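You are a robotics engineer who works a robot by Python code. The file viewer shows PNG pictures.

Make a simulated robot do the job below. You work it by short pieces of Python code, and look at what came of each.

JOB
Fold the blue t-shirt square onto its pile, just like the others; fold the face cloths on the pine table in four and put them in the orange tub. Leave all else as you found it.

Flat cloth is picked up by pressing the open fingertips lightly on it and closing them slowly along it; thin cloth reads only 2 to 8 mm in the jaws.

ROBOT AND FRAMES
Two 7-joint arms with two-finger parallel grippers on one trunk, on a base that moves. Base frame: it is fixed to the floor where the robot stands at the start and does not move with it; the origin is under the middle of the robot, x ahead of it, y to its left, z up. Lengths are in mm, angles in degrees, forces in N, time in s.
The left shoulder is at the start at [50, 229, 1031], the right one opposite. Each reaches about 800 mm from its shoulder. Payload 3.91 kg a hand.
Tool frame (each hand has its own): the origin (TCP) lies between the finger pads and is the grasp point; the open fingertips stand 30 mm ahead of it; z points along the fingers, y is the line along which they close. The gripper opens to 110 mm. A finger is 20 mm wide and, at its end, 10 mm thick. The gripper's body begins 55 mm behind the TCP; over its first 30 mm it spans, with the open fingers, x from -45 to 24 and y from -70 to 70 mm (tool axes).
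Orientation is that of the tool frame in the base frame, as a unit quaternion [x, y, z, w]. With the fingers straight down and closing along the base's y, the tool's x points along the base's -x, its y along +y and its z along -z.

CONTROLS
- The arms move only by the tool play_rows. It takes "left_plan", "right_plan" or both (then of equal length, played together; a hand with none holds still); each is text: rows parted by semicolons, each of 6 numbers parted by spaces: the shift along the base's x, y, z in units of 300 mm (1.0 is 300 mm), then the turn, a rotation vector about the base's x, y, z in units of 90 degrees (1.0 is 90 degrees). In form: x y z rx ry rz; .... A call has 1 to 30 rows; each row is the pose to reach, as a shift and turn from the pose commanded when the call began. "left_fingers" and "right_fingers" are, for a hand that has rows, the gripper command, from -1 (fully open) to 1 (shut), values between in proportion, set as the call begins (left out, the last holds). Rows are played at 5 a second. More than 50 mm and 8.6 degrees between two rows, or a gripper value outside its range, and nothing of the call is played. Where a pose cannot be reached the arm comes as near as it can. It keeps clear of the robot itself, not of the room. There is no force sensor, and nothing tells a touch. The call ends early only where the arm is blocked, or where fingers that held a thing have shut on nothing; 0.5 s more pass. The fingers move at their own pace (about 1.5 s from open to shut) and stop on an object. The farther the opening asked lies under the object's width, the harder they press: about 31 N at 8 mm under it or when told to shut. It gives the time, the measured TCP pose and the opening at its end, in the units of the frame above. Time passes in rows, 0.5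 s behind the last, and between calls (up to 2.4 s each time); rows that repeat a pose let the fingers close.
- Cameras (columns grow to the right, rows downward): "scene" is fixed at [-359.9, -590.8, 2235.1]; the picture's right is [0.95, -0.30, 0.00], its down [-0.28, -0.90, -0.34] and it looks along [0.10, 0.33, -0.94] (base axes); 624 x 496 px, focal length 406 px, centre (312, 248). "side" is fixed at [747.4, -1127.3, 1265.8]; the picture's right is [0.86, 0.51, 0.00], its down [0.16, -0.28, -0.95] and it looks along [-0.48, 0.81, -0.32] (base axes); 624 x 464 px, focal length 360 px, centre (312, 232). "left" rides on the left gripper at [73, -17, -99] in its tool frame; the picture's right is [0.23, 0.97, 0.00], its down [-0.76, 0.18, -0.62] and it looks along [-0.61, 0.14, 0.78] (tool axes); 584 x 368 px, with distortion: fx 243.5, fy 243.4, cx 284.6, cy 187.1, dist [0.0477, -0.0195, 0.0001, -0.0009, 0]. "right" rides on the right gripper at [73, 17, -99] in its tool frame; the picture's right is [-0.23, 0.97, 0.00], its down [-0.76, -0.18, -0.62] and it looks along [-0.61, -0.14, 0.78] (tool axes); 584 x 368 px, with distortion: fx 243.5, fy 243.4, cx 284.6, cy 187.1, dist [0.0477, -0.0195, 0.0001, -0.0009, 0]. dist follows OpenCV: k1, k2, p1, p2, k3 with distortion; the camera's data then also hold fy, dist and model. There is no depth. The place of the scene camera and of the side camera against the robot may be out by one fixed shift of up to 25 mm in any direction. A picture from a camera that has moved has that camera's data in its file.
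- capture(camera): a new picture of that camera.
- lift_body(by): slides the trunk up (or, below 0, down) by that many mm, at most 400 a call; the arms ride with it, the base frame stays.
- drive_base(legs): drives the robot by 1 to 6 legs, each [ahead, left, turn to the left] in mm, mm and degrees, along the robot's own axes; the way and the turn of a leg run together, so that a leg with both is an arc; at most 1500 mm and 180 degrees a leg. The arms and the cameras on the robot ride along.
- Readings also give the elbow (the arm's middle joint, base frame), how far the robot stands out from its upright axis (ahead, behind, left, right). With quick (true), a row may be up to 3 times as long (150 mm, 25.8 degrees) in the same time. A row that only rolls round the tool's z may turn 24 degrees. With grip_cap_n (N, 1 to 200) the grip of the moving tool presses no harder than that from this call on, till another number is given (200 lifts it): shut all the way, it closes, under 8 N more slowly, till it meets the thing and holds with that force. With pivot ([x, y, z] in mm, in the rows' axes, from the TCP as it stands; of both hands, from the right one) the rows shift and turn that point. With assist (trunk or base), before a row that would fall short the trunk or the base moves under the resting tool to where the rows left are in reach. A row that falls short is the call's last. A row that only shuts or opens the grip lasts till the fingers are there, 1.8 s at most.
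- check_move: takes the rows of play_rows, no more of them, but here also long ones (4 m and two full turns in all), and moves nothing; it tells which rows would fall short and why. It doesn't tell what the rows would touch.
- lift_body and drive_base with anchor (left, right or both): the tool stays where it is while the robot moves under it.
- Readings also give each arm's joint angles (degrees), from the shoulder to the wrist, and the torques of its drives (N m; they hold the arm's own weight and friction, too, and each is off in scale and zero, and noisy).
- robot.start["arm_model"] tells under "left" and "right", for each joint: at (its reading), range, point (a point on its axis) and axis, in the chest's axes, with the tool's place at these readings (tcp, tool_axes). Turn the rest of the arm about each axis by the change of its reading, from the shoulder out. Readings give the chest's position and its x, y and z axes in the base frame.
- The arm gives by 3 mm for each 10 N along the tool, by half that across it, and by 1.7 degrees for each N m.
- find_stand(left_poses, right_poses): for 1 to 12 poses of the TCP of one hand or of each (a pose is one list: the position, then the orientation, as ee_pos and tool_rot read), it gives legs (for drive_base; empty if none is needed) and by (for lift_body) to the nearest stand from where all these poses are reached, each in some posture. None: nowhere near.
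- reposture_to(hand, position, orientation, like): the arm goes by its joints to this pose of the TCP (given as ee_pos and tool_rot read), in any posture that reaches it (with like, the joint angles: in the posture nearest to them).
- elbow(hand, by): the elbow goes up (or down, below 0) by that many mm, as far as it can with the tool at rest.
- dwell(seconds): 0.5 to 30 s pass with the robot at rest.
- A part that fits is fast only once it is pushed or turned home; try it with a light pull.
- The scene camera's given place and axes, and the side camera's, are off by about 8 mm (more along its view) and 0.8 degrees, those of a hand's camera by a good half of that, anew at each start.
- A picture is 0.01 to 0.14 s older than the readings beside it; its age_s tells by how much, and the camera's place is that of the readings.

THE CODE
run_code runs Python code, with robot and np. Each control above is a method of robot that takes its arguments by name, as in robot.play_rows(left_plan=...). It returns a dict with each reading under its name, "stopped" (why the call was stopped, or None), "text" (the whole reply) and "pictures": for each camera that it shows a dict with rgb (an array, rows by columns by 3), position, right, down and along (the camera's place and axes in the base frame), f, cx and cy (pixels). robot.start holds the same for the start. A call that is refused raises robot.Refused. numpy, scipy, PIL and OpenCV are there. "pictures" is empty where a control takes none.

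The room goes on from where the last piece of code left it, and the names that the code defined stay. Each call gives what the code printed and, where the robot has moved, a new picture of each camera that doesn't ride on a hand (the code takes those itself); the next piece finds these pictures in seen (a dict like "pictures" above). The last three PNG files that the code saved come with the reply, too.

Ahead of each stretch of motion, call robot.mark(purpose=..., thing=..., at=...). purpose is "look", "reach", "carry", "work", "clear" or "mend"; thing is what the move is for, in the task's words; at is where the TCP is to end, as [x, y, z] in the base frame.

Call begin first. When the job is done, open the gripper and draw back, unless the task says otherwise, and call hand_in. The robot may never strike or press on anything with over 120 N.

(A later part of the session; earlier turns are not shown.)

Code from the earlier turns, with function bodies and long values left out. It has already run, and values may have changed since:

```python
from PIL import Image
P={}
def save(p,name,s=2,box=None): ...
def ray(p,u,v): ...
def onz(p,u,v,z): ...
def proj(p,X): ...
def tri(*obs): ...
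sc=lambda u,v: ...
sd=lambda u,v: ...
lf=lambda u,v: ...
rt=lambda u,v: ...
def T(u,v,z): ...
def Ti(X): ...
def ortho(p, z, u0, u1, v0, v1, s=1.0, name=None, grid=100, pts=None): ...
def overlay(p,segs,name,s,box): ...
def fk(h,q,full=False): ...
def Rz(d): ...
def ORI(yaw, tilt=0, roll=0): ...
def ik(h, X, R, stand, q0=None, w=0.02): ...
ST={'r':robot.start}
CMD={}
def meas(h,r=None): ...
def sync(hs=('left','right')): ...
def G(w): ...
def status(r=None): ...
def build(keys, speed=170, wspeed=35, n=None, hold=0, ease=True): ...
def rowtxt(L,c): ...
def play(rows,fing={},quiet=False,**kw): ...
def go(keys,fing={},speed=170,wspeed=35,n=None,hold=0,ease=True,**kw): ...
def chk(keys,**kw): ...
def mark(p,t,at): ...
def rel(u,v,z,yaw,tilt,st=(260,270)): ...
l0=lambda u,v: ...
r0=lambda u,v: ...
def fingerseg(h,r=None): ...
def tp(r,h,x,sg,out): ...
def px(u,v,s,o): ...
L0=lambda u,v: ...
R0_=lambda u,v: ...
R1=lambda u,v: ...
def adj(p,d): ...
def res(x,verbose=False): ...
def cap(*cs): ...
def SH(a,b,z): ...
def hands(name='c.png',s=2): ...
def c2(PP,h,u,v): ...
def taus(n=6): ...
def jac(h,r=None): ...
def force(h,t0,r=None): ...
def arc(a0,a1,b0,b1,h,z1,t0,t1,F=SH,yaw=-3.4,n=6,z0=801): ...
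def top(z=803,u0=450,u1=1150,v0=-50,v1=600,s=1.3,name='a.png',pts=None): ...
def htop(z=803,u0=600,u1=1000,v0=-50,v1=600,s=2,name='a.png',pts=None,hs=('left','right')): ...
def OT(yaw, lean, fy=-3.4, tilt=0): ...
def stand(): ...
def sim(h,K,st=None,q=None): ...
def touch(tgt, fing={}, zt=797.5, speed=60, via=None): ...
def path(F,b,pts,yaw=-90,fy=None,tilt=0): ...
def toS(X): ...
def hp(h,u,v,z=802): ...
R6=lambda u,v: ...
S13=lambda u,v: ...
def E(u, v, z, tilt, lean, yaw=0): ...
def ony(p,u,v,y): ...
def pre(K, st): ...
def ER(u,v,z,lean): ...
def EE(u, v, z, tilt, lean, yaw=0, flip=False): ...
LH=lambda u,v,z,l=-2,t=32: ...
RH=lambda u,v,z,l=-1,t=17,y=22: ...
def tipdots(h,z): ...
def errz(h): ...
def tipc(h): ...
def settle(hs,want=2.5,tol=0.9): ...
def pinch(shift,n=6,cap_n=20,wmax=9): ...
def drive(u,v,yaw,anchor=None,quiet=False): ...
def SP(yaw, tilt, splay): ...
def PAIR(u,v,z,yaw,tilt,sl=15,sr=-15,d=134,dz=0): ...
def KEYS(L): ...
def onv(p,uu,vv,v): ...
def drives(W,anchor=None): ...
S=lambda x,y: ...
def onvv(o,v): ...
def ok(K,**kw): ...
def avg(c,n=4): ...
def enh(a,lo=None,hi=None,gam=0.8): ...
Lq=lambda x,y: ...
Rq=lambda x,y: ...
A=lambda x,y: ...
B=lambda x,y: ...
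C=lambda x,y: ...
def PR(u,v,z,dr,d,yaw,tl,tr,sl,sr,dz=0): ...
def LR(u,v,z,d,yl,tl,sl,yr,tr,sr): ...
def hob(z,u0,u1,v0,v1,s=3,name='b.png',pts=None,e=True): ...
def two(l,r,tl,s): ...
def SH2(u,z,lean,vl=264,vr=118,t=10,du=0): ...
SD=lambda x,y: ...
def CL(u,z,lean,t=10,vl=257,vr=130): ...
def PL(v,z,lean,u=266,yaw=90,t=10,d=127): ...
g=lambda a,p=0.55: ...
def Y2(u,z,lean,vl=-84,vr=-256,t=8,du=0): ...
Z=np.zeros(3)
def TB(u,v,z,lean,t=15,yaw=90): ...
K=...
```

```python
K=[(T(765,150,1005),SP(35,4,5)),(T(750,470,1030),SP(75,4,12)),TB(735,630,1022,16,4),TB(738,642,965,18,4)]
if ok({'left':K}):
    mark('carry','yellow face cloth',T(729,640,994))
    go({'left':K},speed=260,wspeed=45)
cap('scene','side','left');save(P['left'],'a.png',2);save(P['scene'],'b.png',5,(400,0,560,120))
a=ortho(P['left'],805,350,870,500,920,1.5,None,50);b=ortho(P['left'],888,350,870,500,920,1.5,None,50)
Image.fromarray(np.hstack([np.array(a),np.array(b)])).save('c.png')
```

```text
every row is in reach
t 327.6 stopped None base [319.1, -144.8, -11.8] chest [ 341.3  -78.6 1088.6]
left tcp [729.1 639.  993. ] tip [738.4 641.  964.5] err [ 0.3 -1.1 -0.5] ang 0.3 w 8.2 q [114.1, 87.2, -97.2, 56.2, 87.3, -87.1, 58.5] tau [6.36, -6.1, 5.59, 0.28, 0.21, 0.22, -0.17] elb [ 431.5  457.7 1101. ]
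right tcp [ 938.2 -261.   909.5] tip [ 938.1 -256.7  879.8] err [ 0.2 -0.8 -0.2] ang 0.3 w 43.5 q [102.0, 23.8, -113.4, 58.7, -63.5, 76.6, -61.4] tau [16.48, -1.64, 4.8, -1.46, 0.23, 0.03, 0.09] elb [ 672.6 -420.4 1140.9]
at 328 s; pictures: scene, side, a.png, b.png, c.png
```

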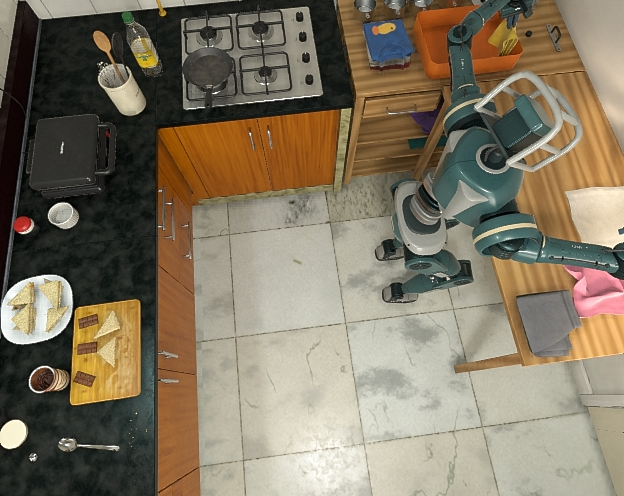

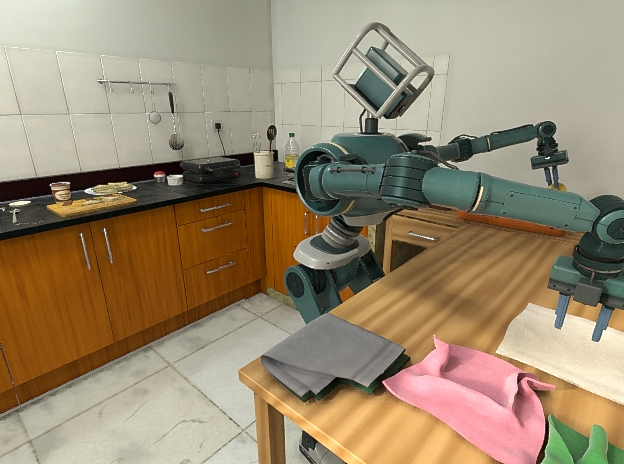

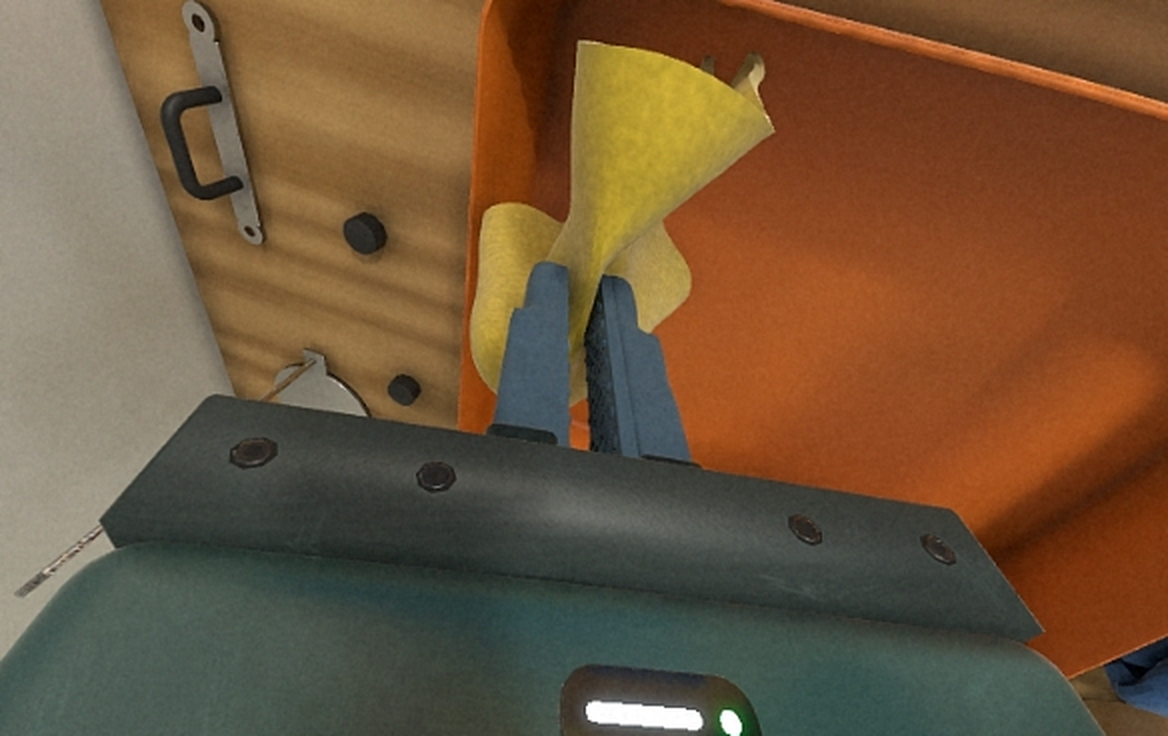

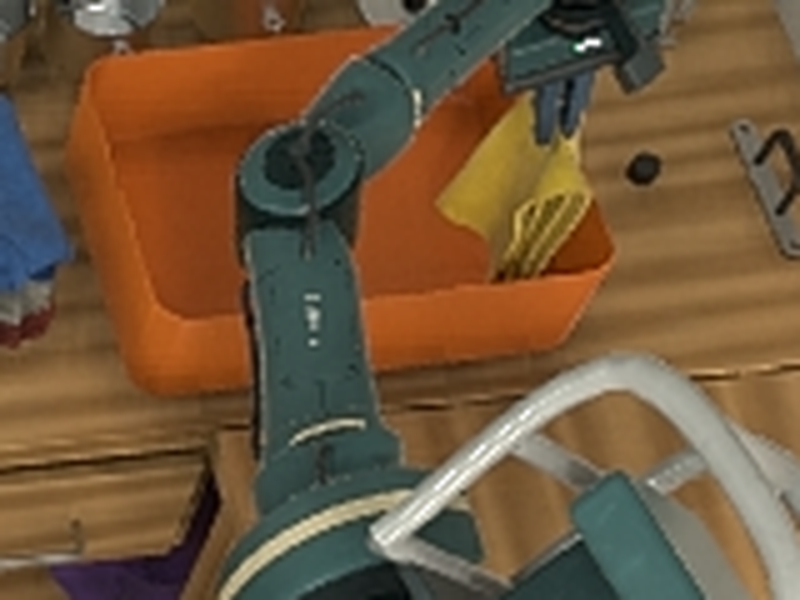

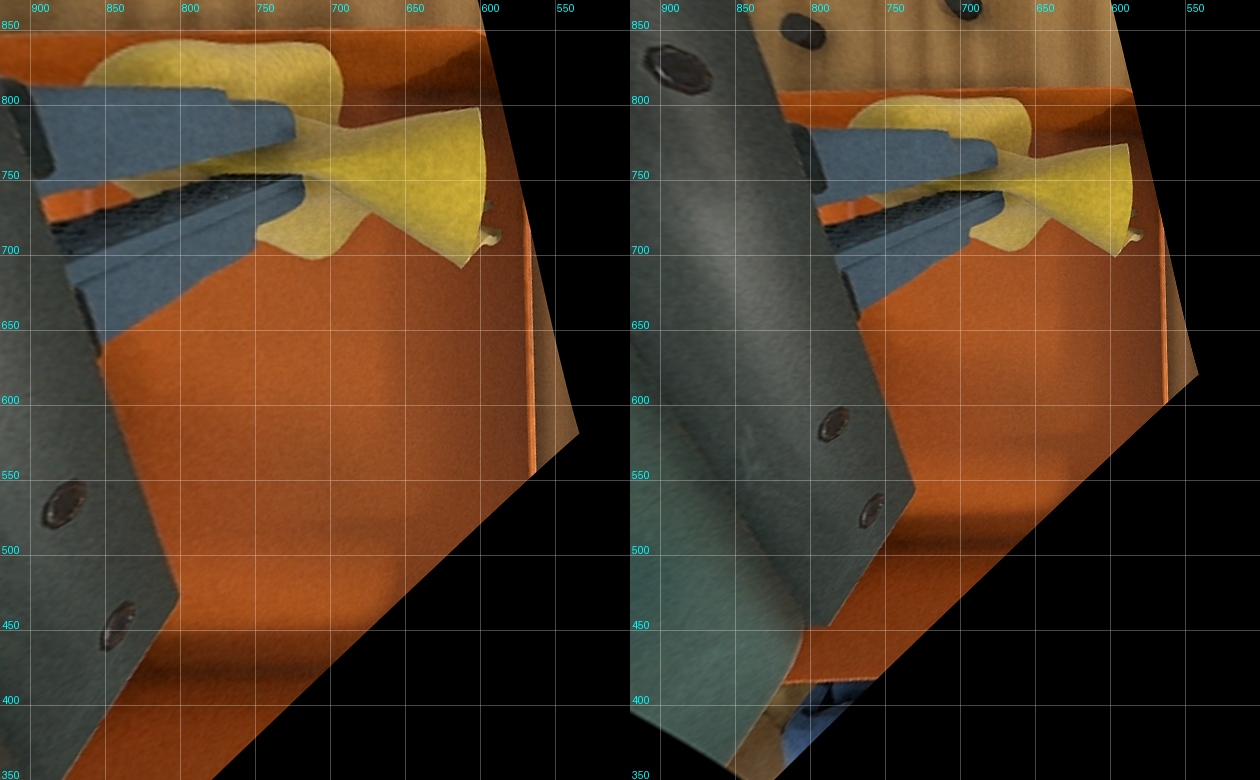

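```python
K=[TB(742,644,918,23,4),TB(726,644,898,27,4),TB(696,644,884,31,4),TB(655,644,850,35,4),TB(626,644,823,38,4)]
if ok({'left':K},speed=120):
    mark('carry','yellow face cloth',T(608,642,847))
    go({'left':K},speed=120)
cap('scene','side','left');save(P['left'],'a.png',2);save(P['scene'],'b.png',6,(400,0,560,100))
ortho(P['left'],818,500,830,540,860,2.5,'c.png',50);
```

```text
every row is in reach
t 331.2 stopped None base [319.1, -144.8, -11.8] chest [ 341.2  -78.6 1088.3]
left tcp [607.4 641.8 846.6] tip [625.8 643.3 822.9] err [-0.1 -0.6  0. ] ang 0.4 w 8.2 q [114.1, 120.5, -113.0, 77.5, 103.7, -55.7, 40.6] tau [-0.52, -5.13, 6.74, 0.97, 0.48, 0.35, -0.26] elb [ 272.2  427.8 1023. ]
right tcp [ 938.2 -261.   909.6] tip [ 938.1 -256.7  879.9] err [ 0.2 -0.8 -0.1] ang 0.3 w 43.5 q [102.0, 23.8, -113.4, 58.7, -63.5, 76.6, -61.4] tau [16.35, -1.52, 4.82, -1.18, 0.26, 0.04, 0.08] elb [ 672.6 -420.4 1140.9]
at 331 s; pictures: scene, side, a.png, b.png, c.png
```

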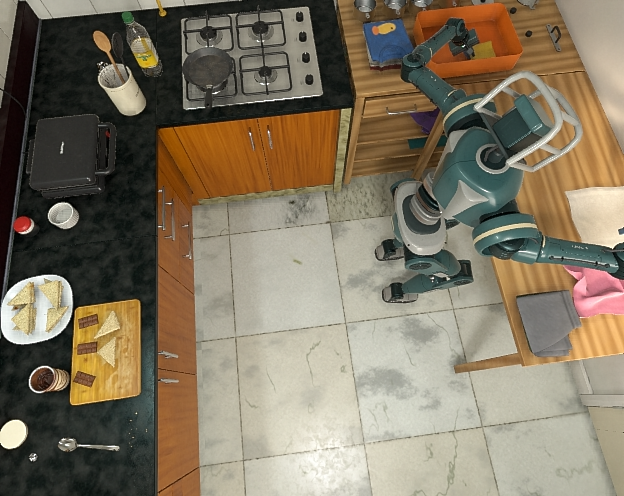

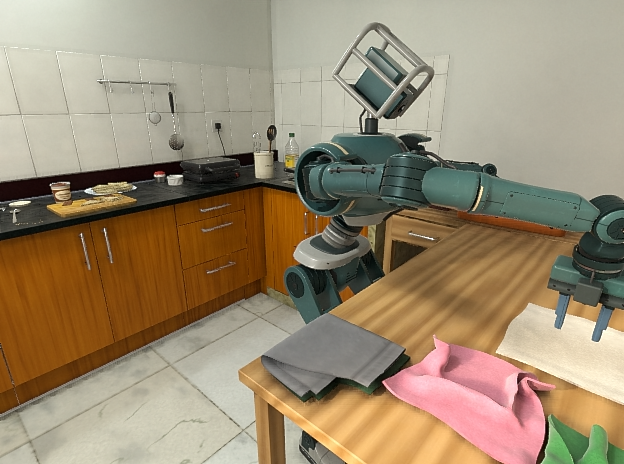

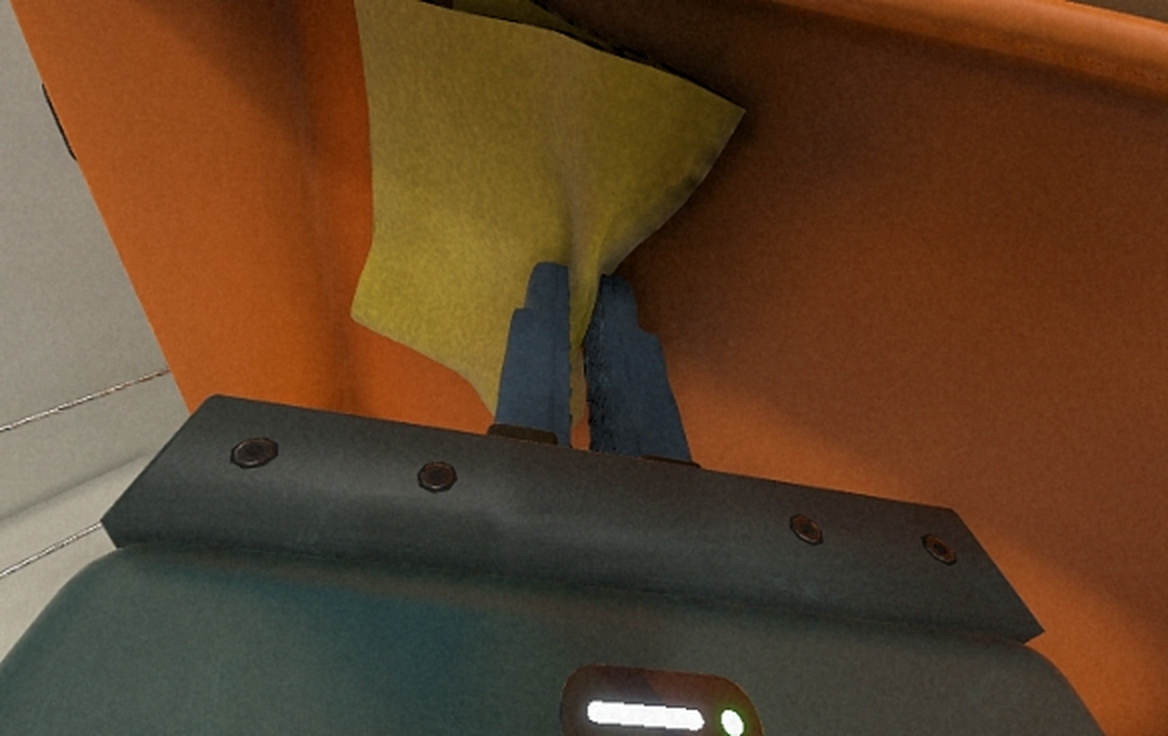

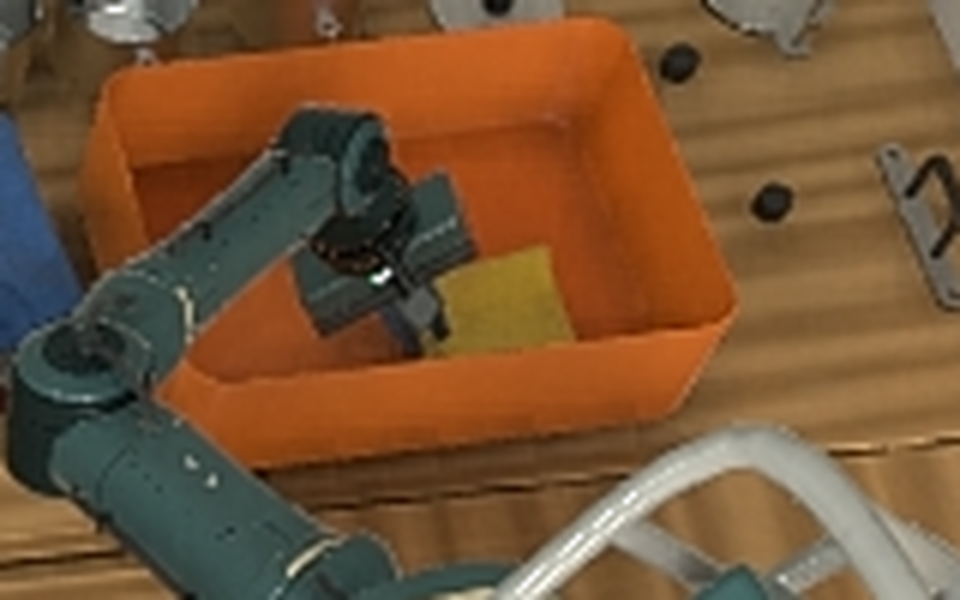

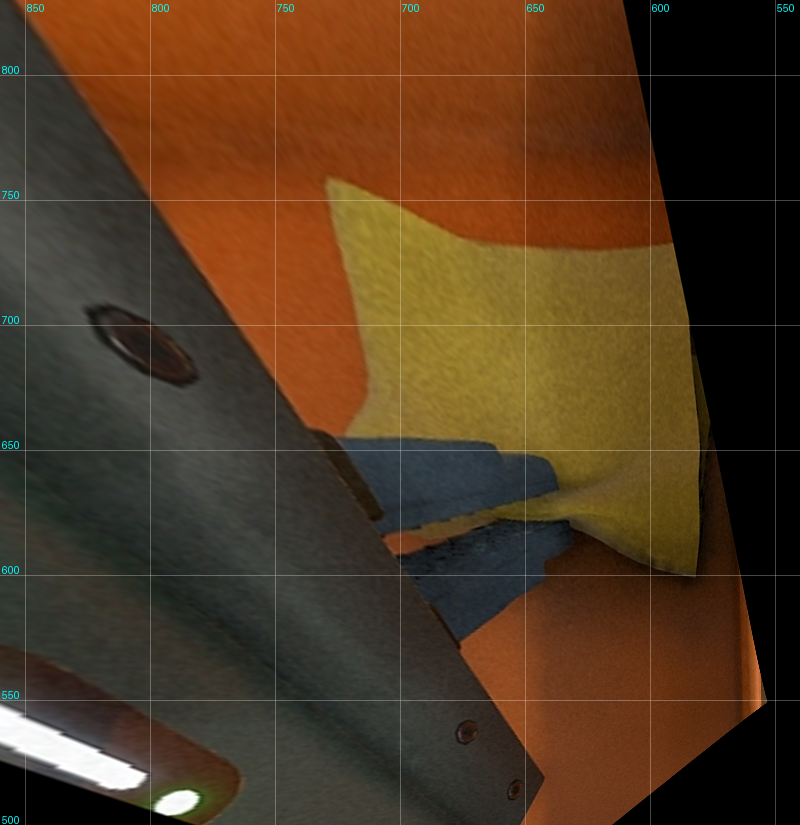

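```python
mark('clear','yellow face cloth',T(640,640,985))
go({'left':[TB(623,644,825,38,4)]},{'left':30},n=2,quiet=True)
go({'left':[TB(598,644,848,35,4),TB(600,640,895,22,2),TB(650,630,955,6,0,85)]},speed=170)
cap('scene','side','left');save(P['left'],'a.png',2);save(P['scene'],'b.png',6,(400,0,560,100))
ortho(P['left'],818,500,830,540,860,2.5,'c.png',50);
```

```text
t 333.9 stopped None base [319.0, -144.8, -11.8] chest [ 341.4  -78.6 1088.4]
left tcp [647.5 629.8 984.9] tip [650.6 629.5 955.1] err [ 0.6 -0.4  0.1] ang 0.2 w 30.3 q [96.0, 94.2, -77.2, 62.2, 84.4, -101.8, 53.5] tau [4.6, -0.89, 5.65, 0.6, 0.08, 0.02, -0.17] elb [ 395.4  459.9 1092.8]
right tcp [ 938.4 -260.9  909.5] tip [ 938.3 -256.7  879.8] err [ 0.4 -0.8 -0.2] ang 0.2 w 43.5 q [102.0, 23.8, -113.4, 58.7, -63.5, 76.6, -61.4] tau [16.23, -1.44, 4.21, -1.32, 0.31, 0.12, -0.01] elb [ 672.6 -420.4 1140.9]
at 334 s; pictures: scene, side, a.png, b.png, c.png
```

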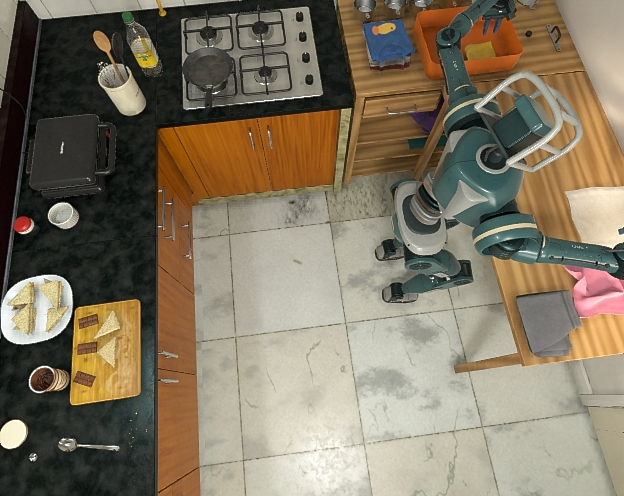

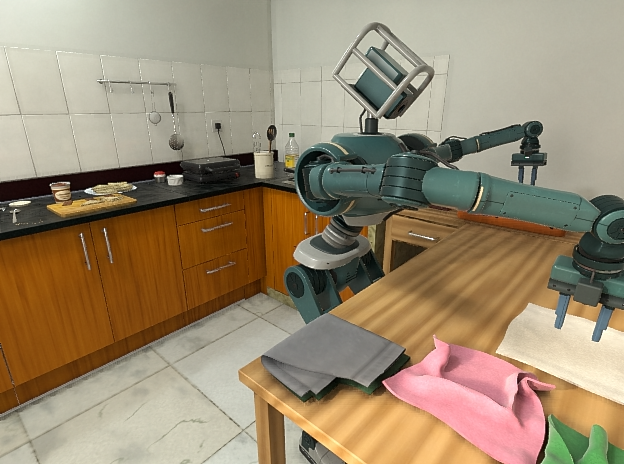

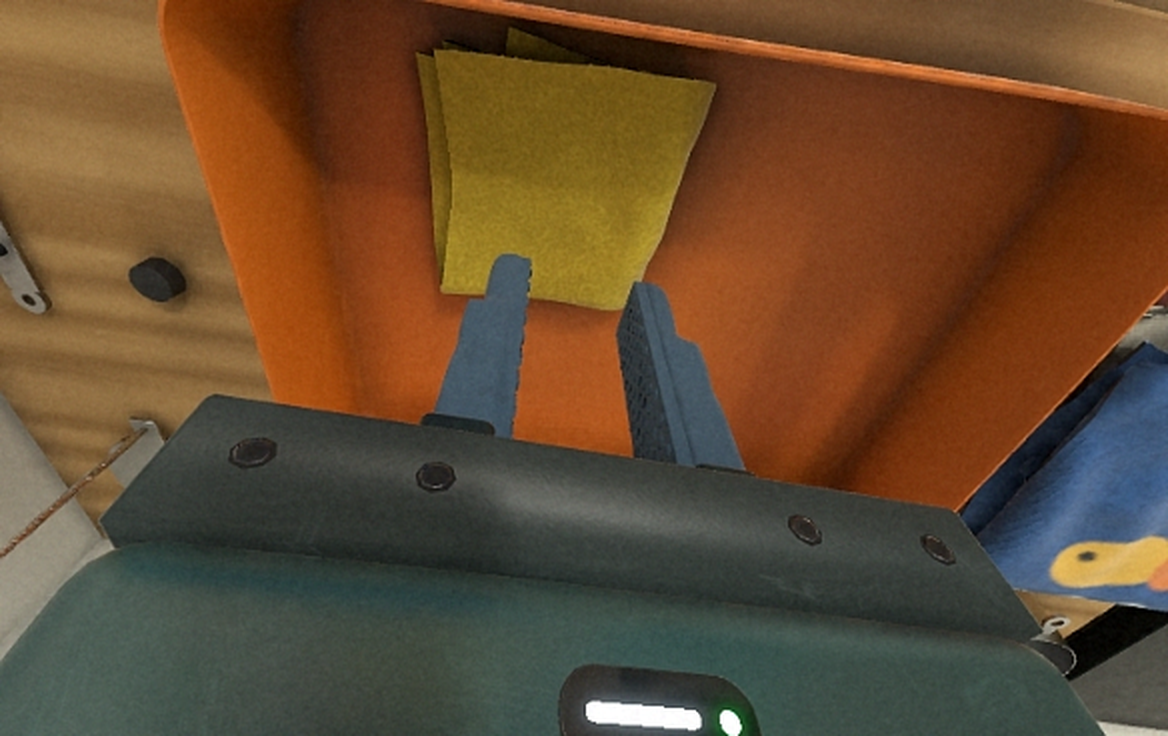

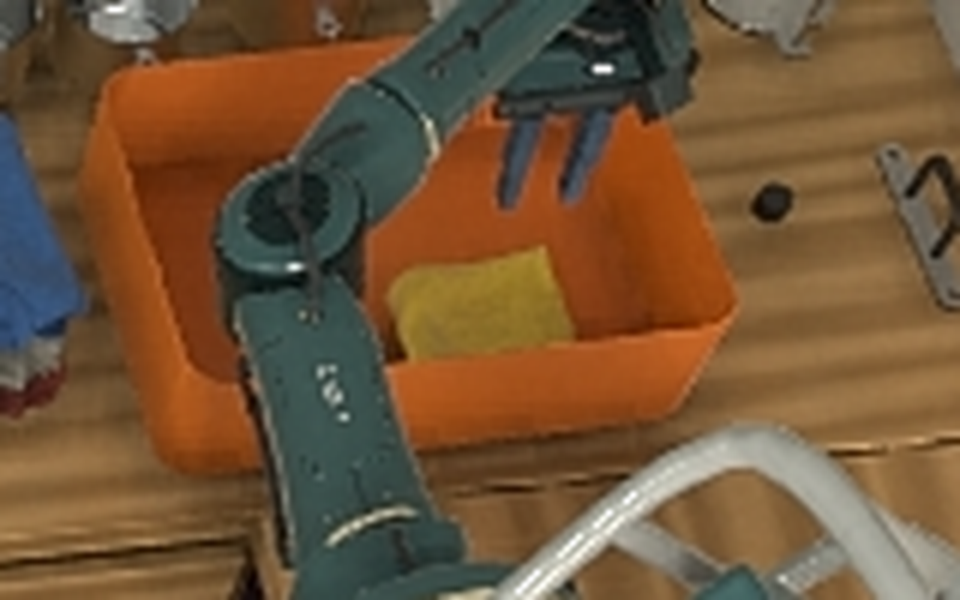

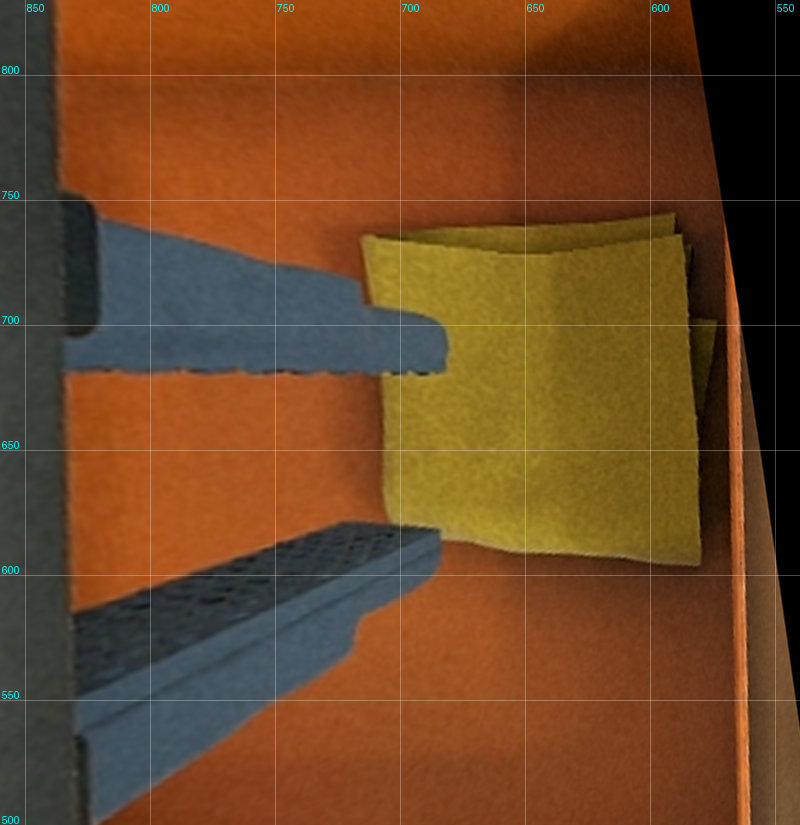

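```python
p=avg('left',8)
a=np.clip((p['rgb']/255)**0.6*1.25,0,1)*255
save(a,'a.png',8,(195,0,370,80))
q=avg('scene',6);save(np.clip((q['rgb']/255)**0.8*1.1,0,1)*255,'b.png',14,(450,30,510,75))
```

```text
at 334 s; pictures: a.png, b.png
```

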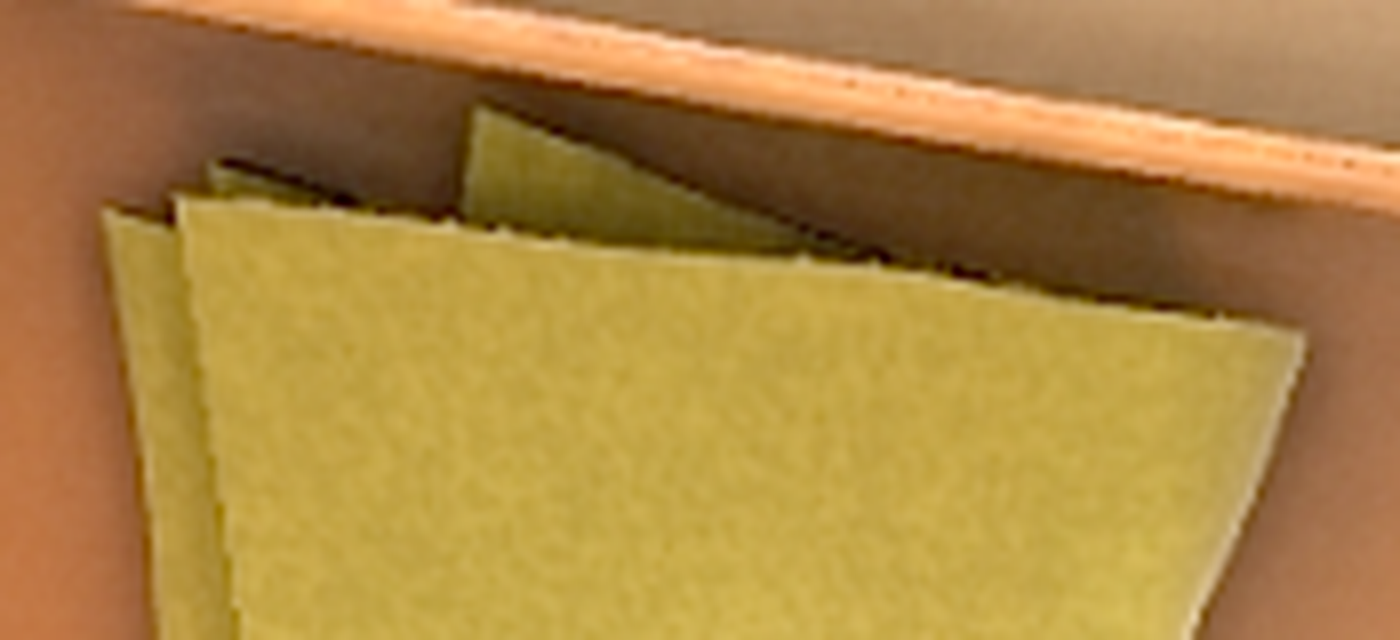

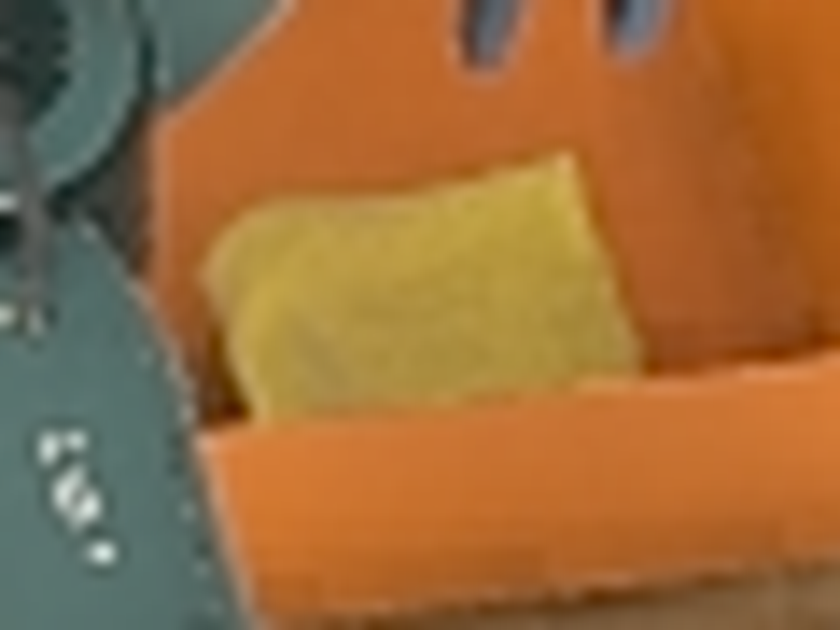

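```python
K=[(T(740,480,975),SP(50,2,0)),(T(860,200,965),SP(-20,5,0)),(T(930,-20,915),SP(-75,8,0)),(T(945,-84,880),SP(-90,8,0))]
if ok({'left':K}):
    mark('reach','white face cloth',T(945,-80,910))
    go({'left':K},{'left':44},speed=280,wspeed=55)
cap('scene','side','left','right');hands('a.png',1.6)
hob(803,780,1130,-340,0,2,'c.png',e=False)
```

```text
every row is in reach
t 339.8 stopped None base [319.0, -144.8, -11.8] chest [ 341.2  -78.6 1088.3]
left tcp [945.1 -80.2 910. ] tip [945.1 -84.3 880.3] err [ 0.1 -0.4  0.3] ang 0.3 w 44.2 q [88.1, -0.1, -81.7, 40.0, 88.3, -88.7, -49.6] tau [16.2, 0.22, 4.13, 0.13, 0.13, 0.02, -0.16] elb [ 704.1  124.5 1081. ]
right tcp [ 938.2 -261.   909.5] tip [ 938.1 -256.7  879.8] err [ 0.2 -0.8 -0.2] ang 0.3 w 43.5 q [102.0, 23.8, -113.4, 58.7, -63.5, 76.6, -61.4] tau [16.93, -1.0, 4.27, -1.2, 0.28, 0.06, 0.04] elb [ 672.6 -420.4 1140.9]
at 340 s; pictures: scene, side, a.png, c.png
```

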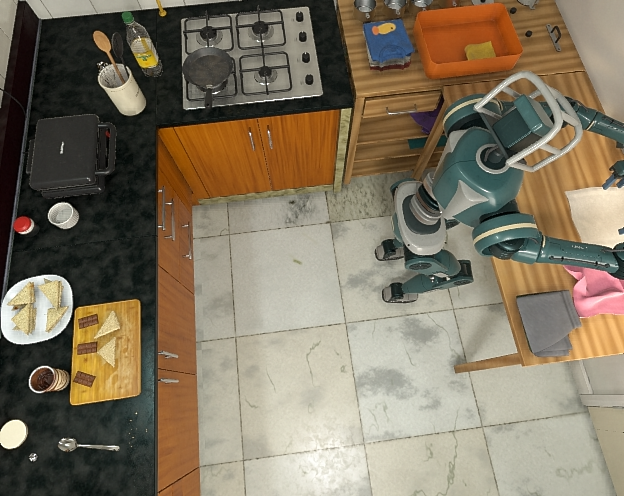

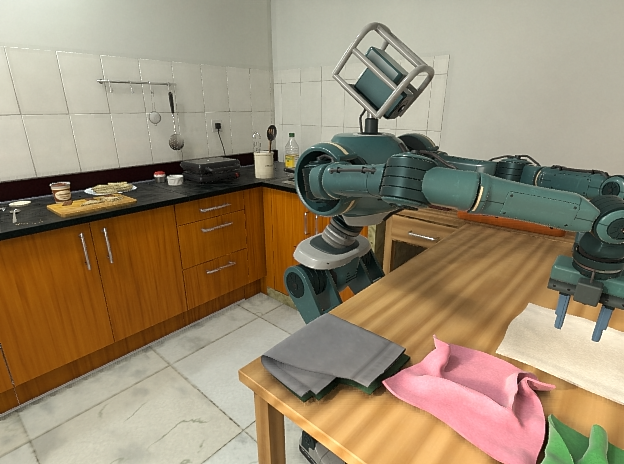

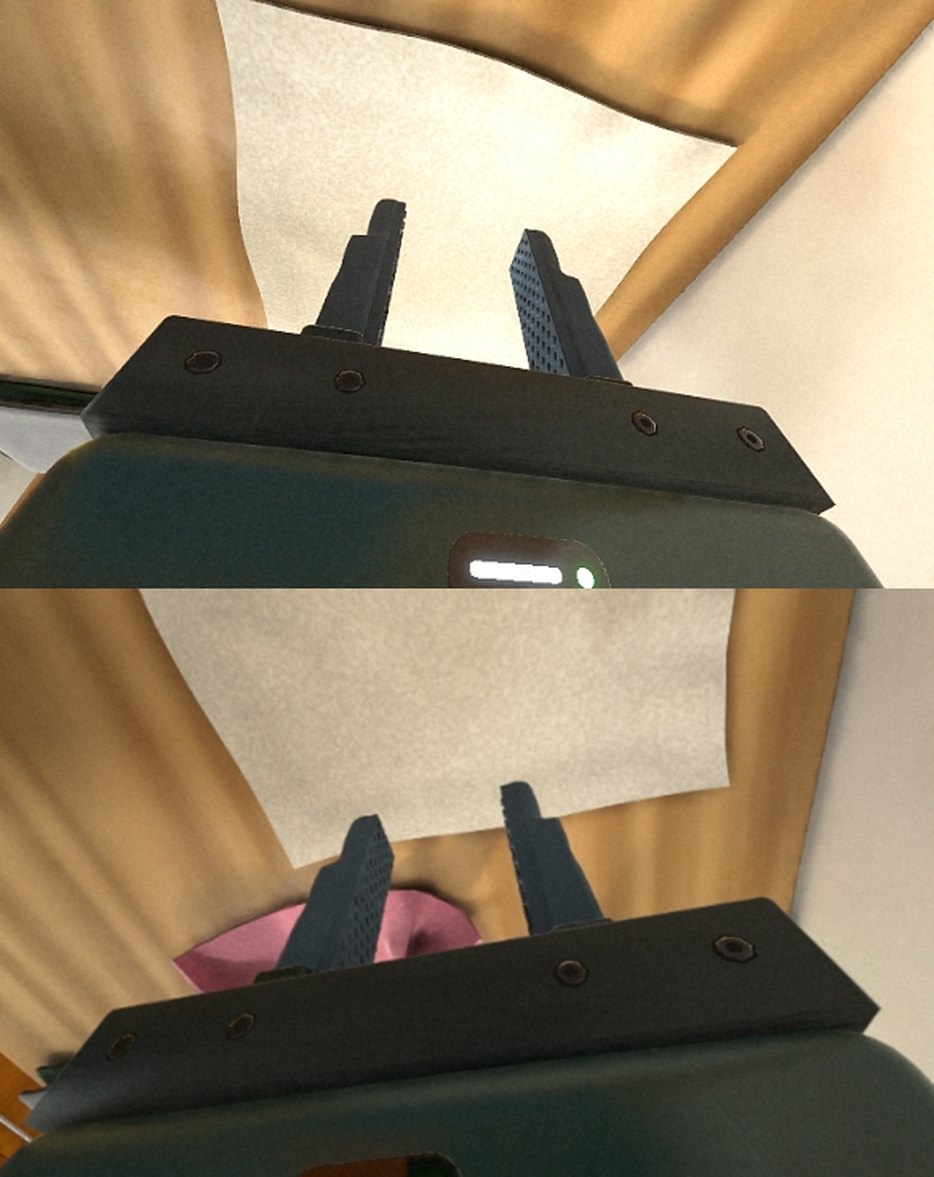

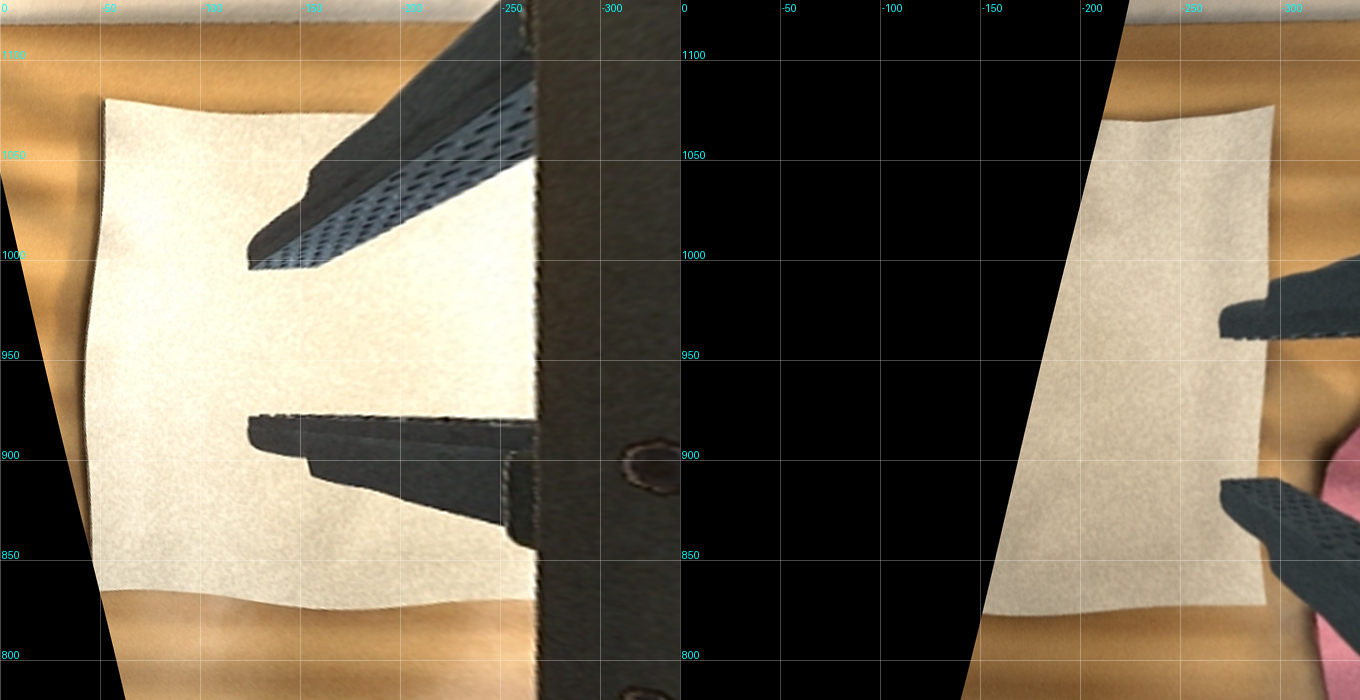

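```python
D=-6.5
def W2(u,z,lean): return SH2(u,z,lean,-82,-256,8,D)
KL=[W2(950,850,2),W2(935,925,12),W2(920,903,22),W2(893,888,31),W2(847,846,40),W2(815,817,45)]
if ok(KEYS([W2(955.5,800,0)]+KL)):
    mark('reach','white face cloth',T(955,-80,830))
    go(KEYS([W2(955.5,830,0),W2(955.5,799.5,0)]),speed=130,quiet=True);print({h:errz(h) for h in CMD})
    settle(['left','right'],2.3,1.0)
    mark('work','white face cloth',T(955,-80,830))
    pinch({'left':Z,'right':Z},n=4,cap_n=20)
cap('scene','side','left','right');hands('a.png',1.6)
hob(803,780,1130,-340,0,2,'c.png',e=False)
```

```text
every row is in reach
{'left': np.float64(1.8919579377528635), 'right': np.float64(3.0919579377527953)}
press {'left': np.float64(1.9), 'right': np.float64(3.1)}
w {'left': 4.8, 'right': 4.8} 343.8
at 344 s; pictures: scene, side, a.png, c.png
```

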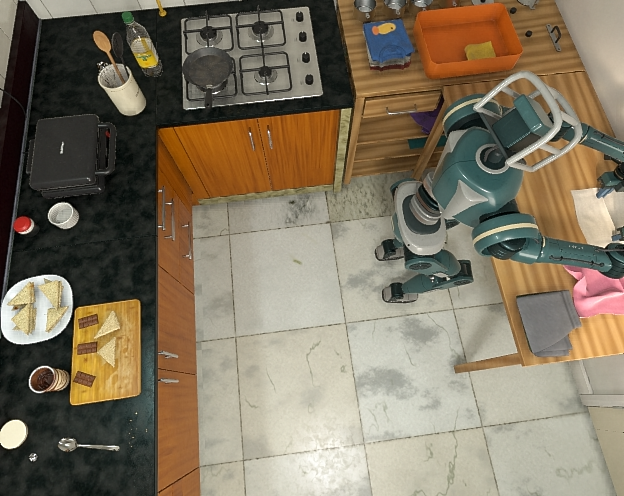

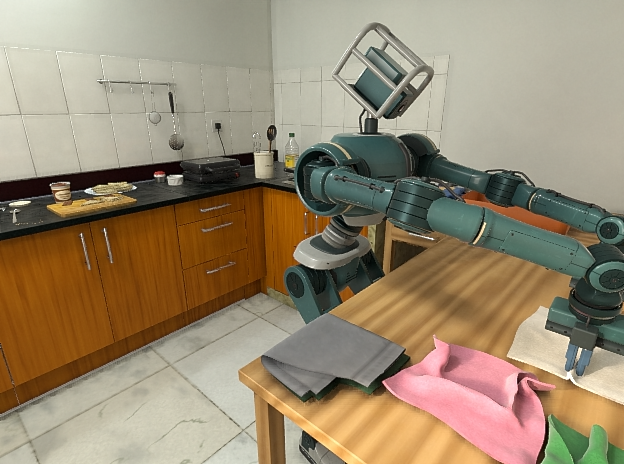

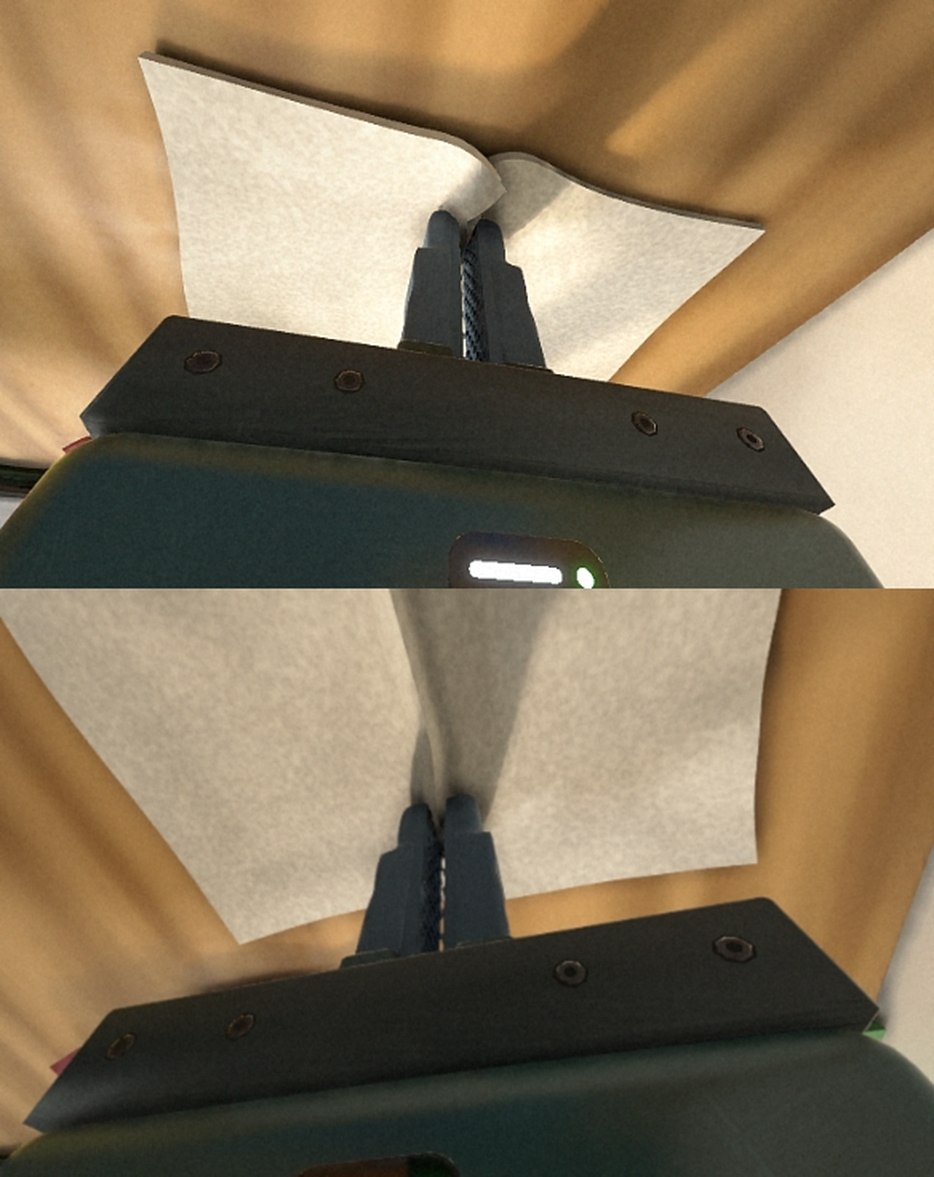

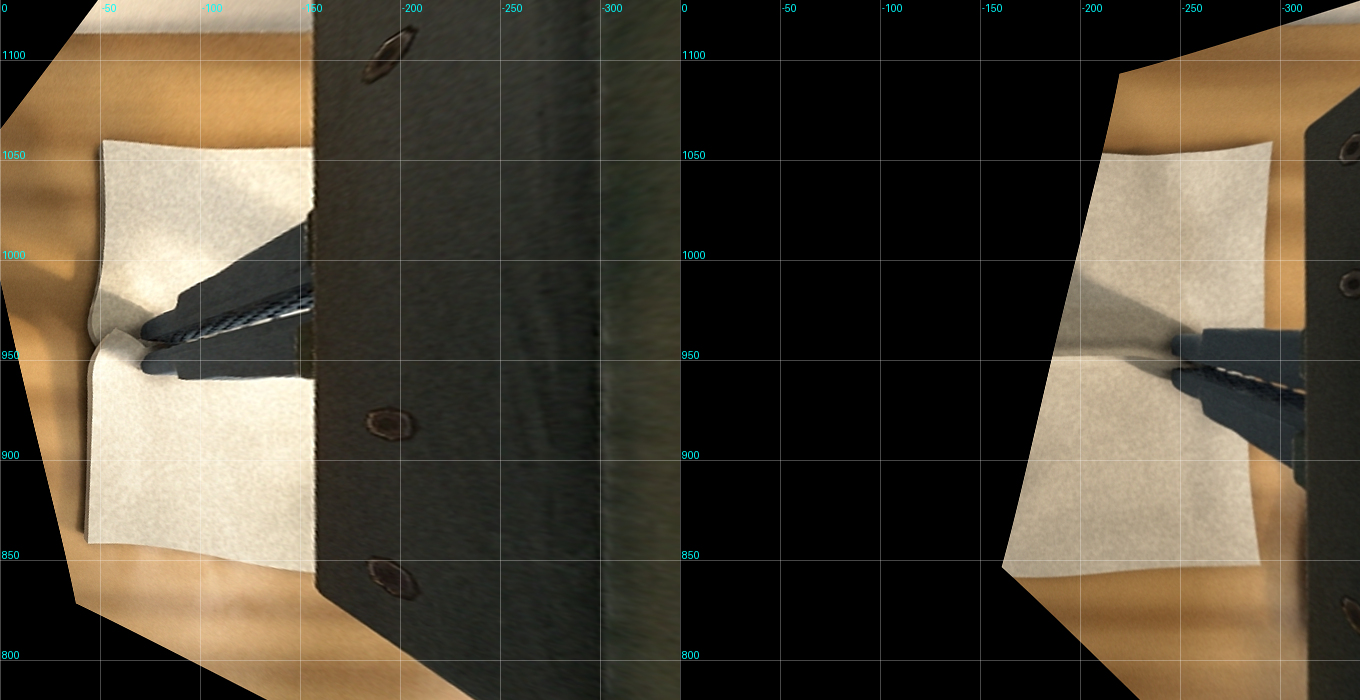

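```python
mark('work','white face cloth',T(929,-78,954))
go(KEYS([W2(954,850,0),W2(938,926,10)]),speed=130,quiet=True)
print(ST['r']['left_grip_width'],ST['r']['right_grip_width'])
cap('scene','side','left','right');hands('a.png',1.6);save(P['side'],'b.png',5,(480,220,624,400))
```

```text
4.4 4.8
at 346 s; pictures: scene, side, a.png, b.png
```

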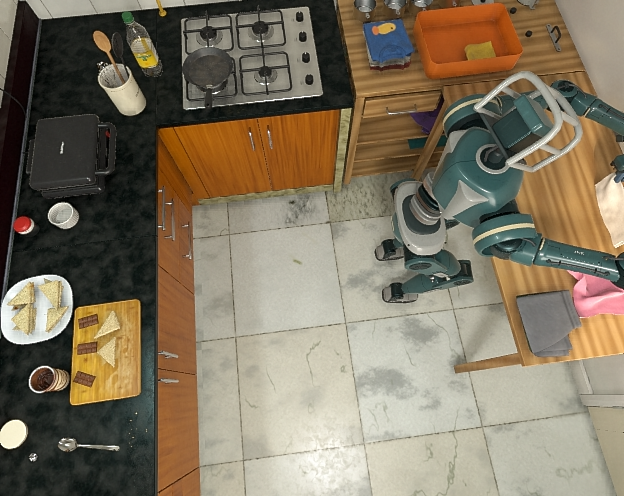

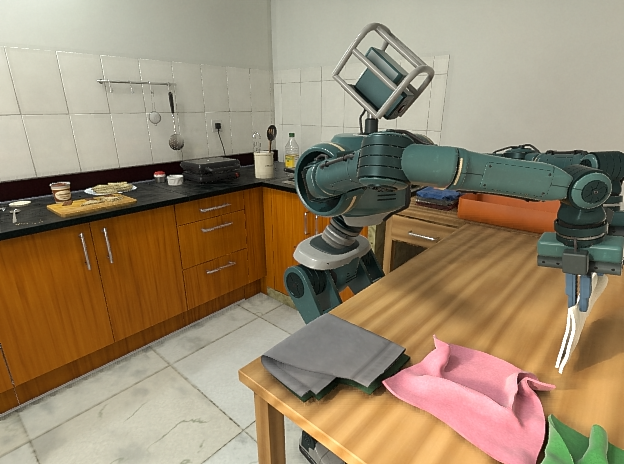

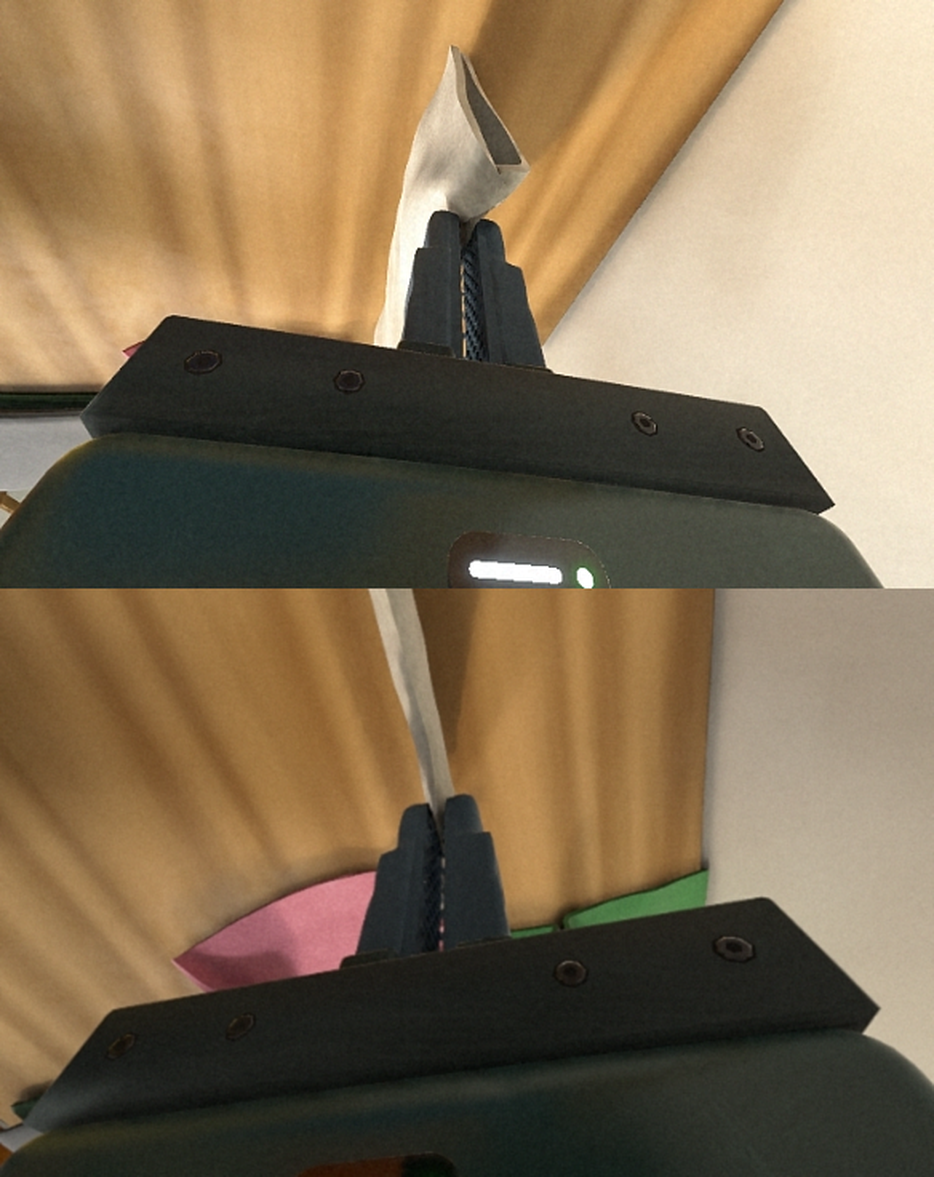

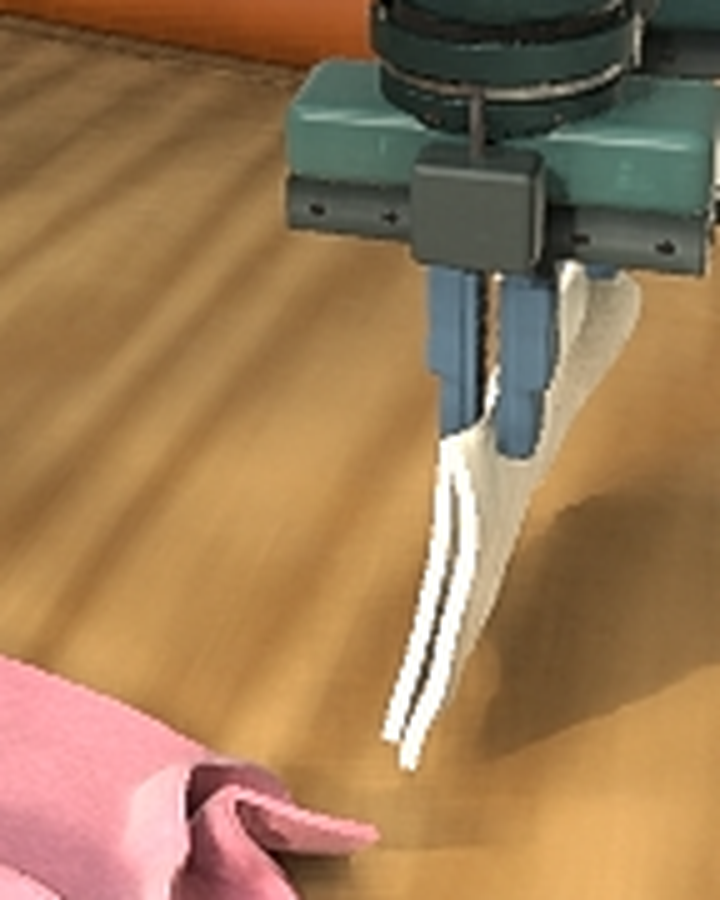

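```python
mark('work','white face cloth',T(794,-79,838))
go(KEYS([W2(922,903,21),W2(895,888,30),W2(849,846,40),W2(815,817,45)]),speed=120)
cap('scene','side','left','right');hands('a.png',1.6);save(P['side'],'b.png',4,(440,240,624,420))
hob(806,760,1000,-330,0,2,'c.png',e=False)
```

```text
t 348.9 stopped None base [319.1, -144.8, -11.8] chest [ 341.3  -78.6 1089.8]
left tcp [793.8 -80.  838.6] tip [814.8 -83.1 817.5] err [-0.  -1.   0.6] ang 0.4 w 4.4 q [80.6, 19.7, -103.9, 115.8, 28.6, -82.9, 20.4] tau [11.45, 2.21, 5.44, -0.16, -0.62, -0.86, -0.25] elb [ 689.4  231.8 1035.9]
right tcp [ 786.4 -258.5  838.3] tip [ 807.6 -255.3  817.3] err [-0.9  0.4  0.3] ang 0.5 w 4.4 q [95.9, 51.5, -123.9, 130.7, -158.5, 61.0, 18.5] tau [10.7, -0.11, 4.17, 1.15, -0.42, 0.84, 0.1] elb [ 590.3 -543.2 1100. ]
at 349 s; pictures: scene, side, a.png, b.png, c.png
```

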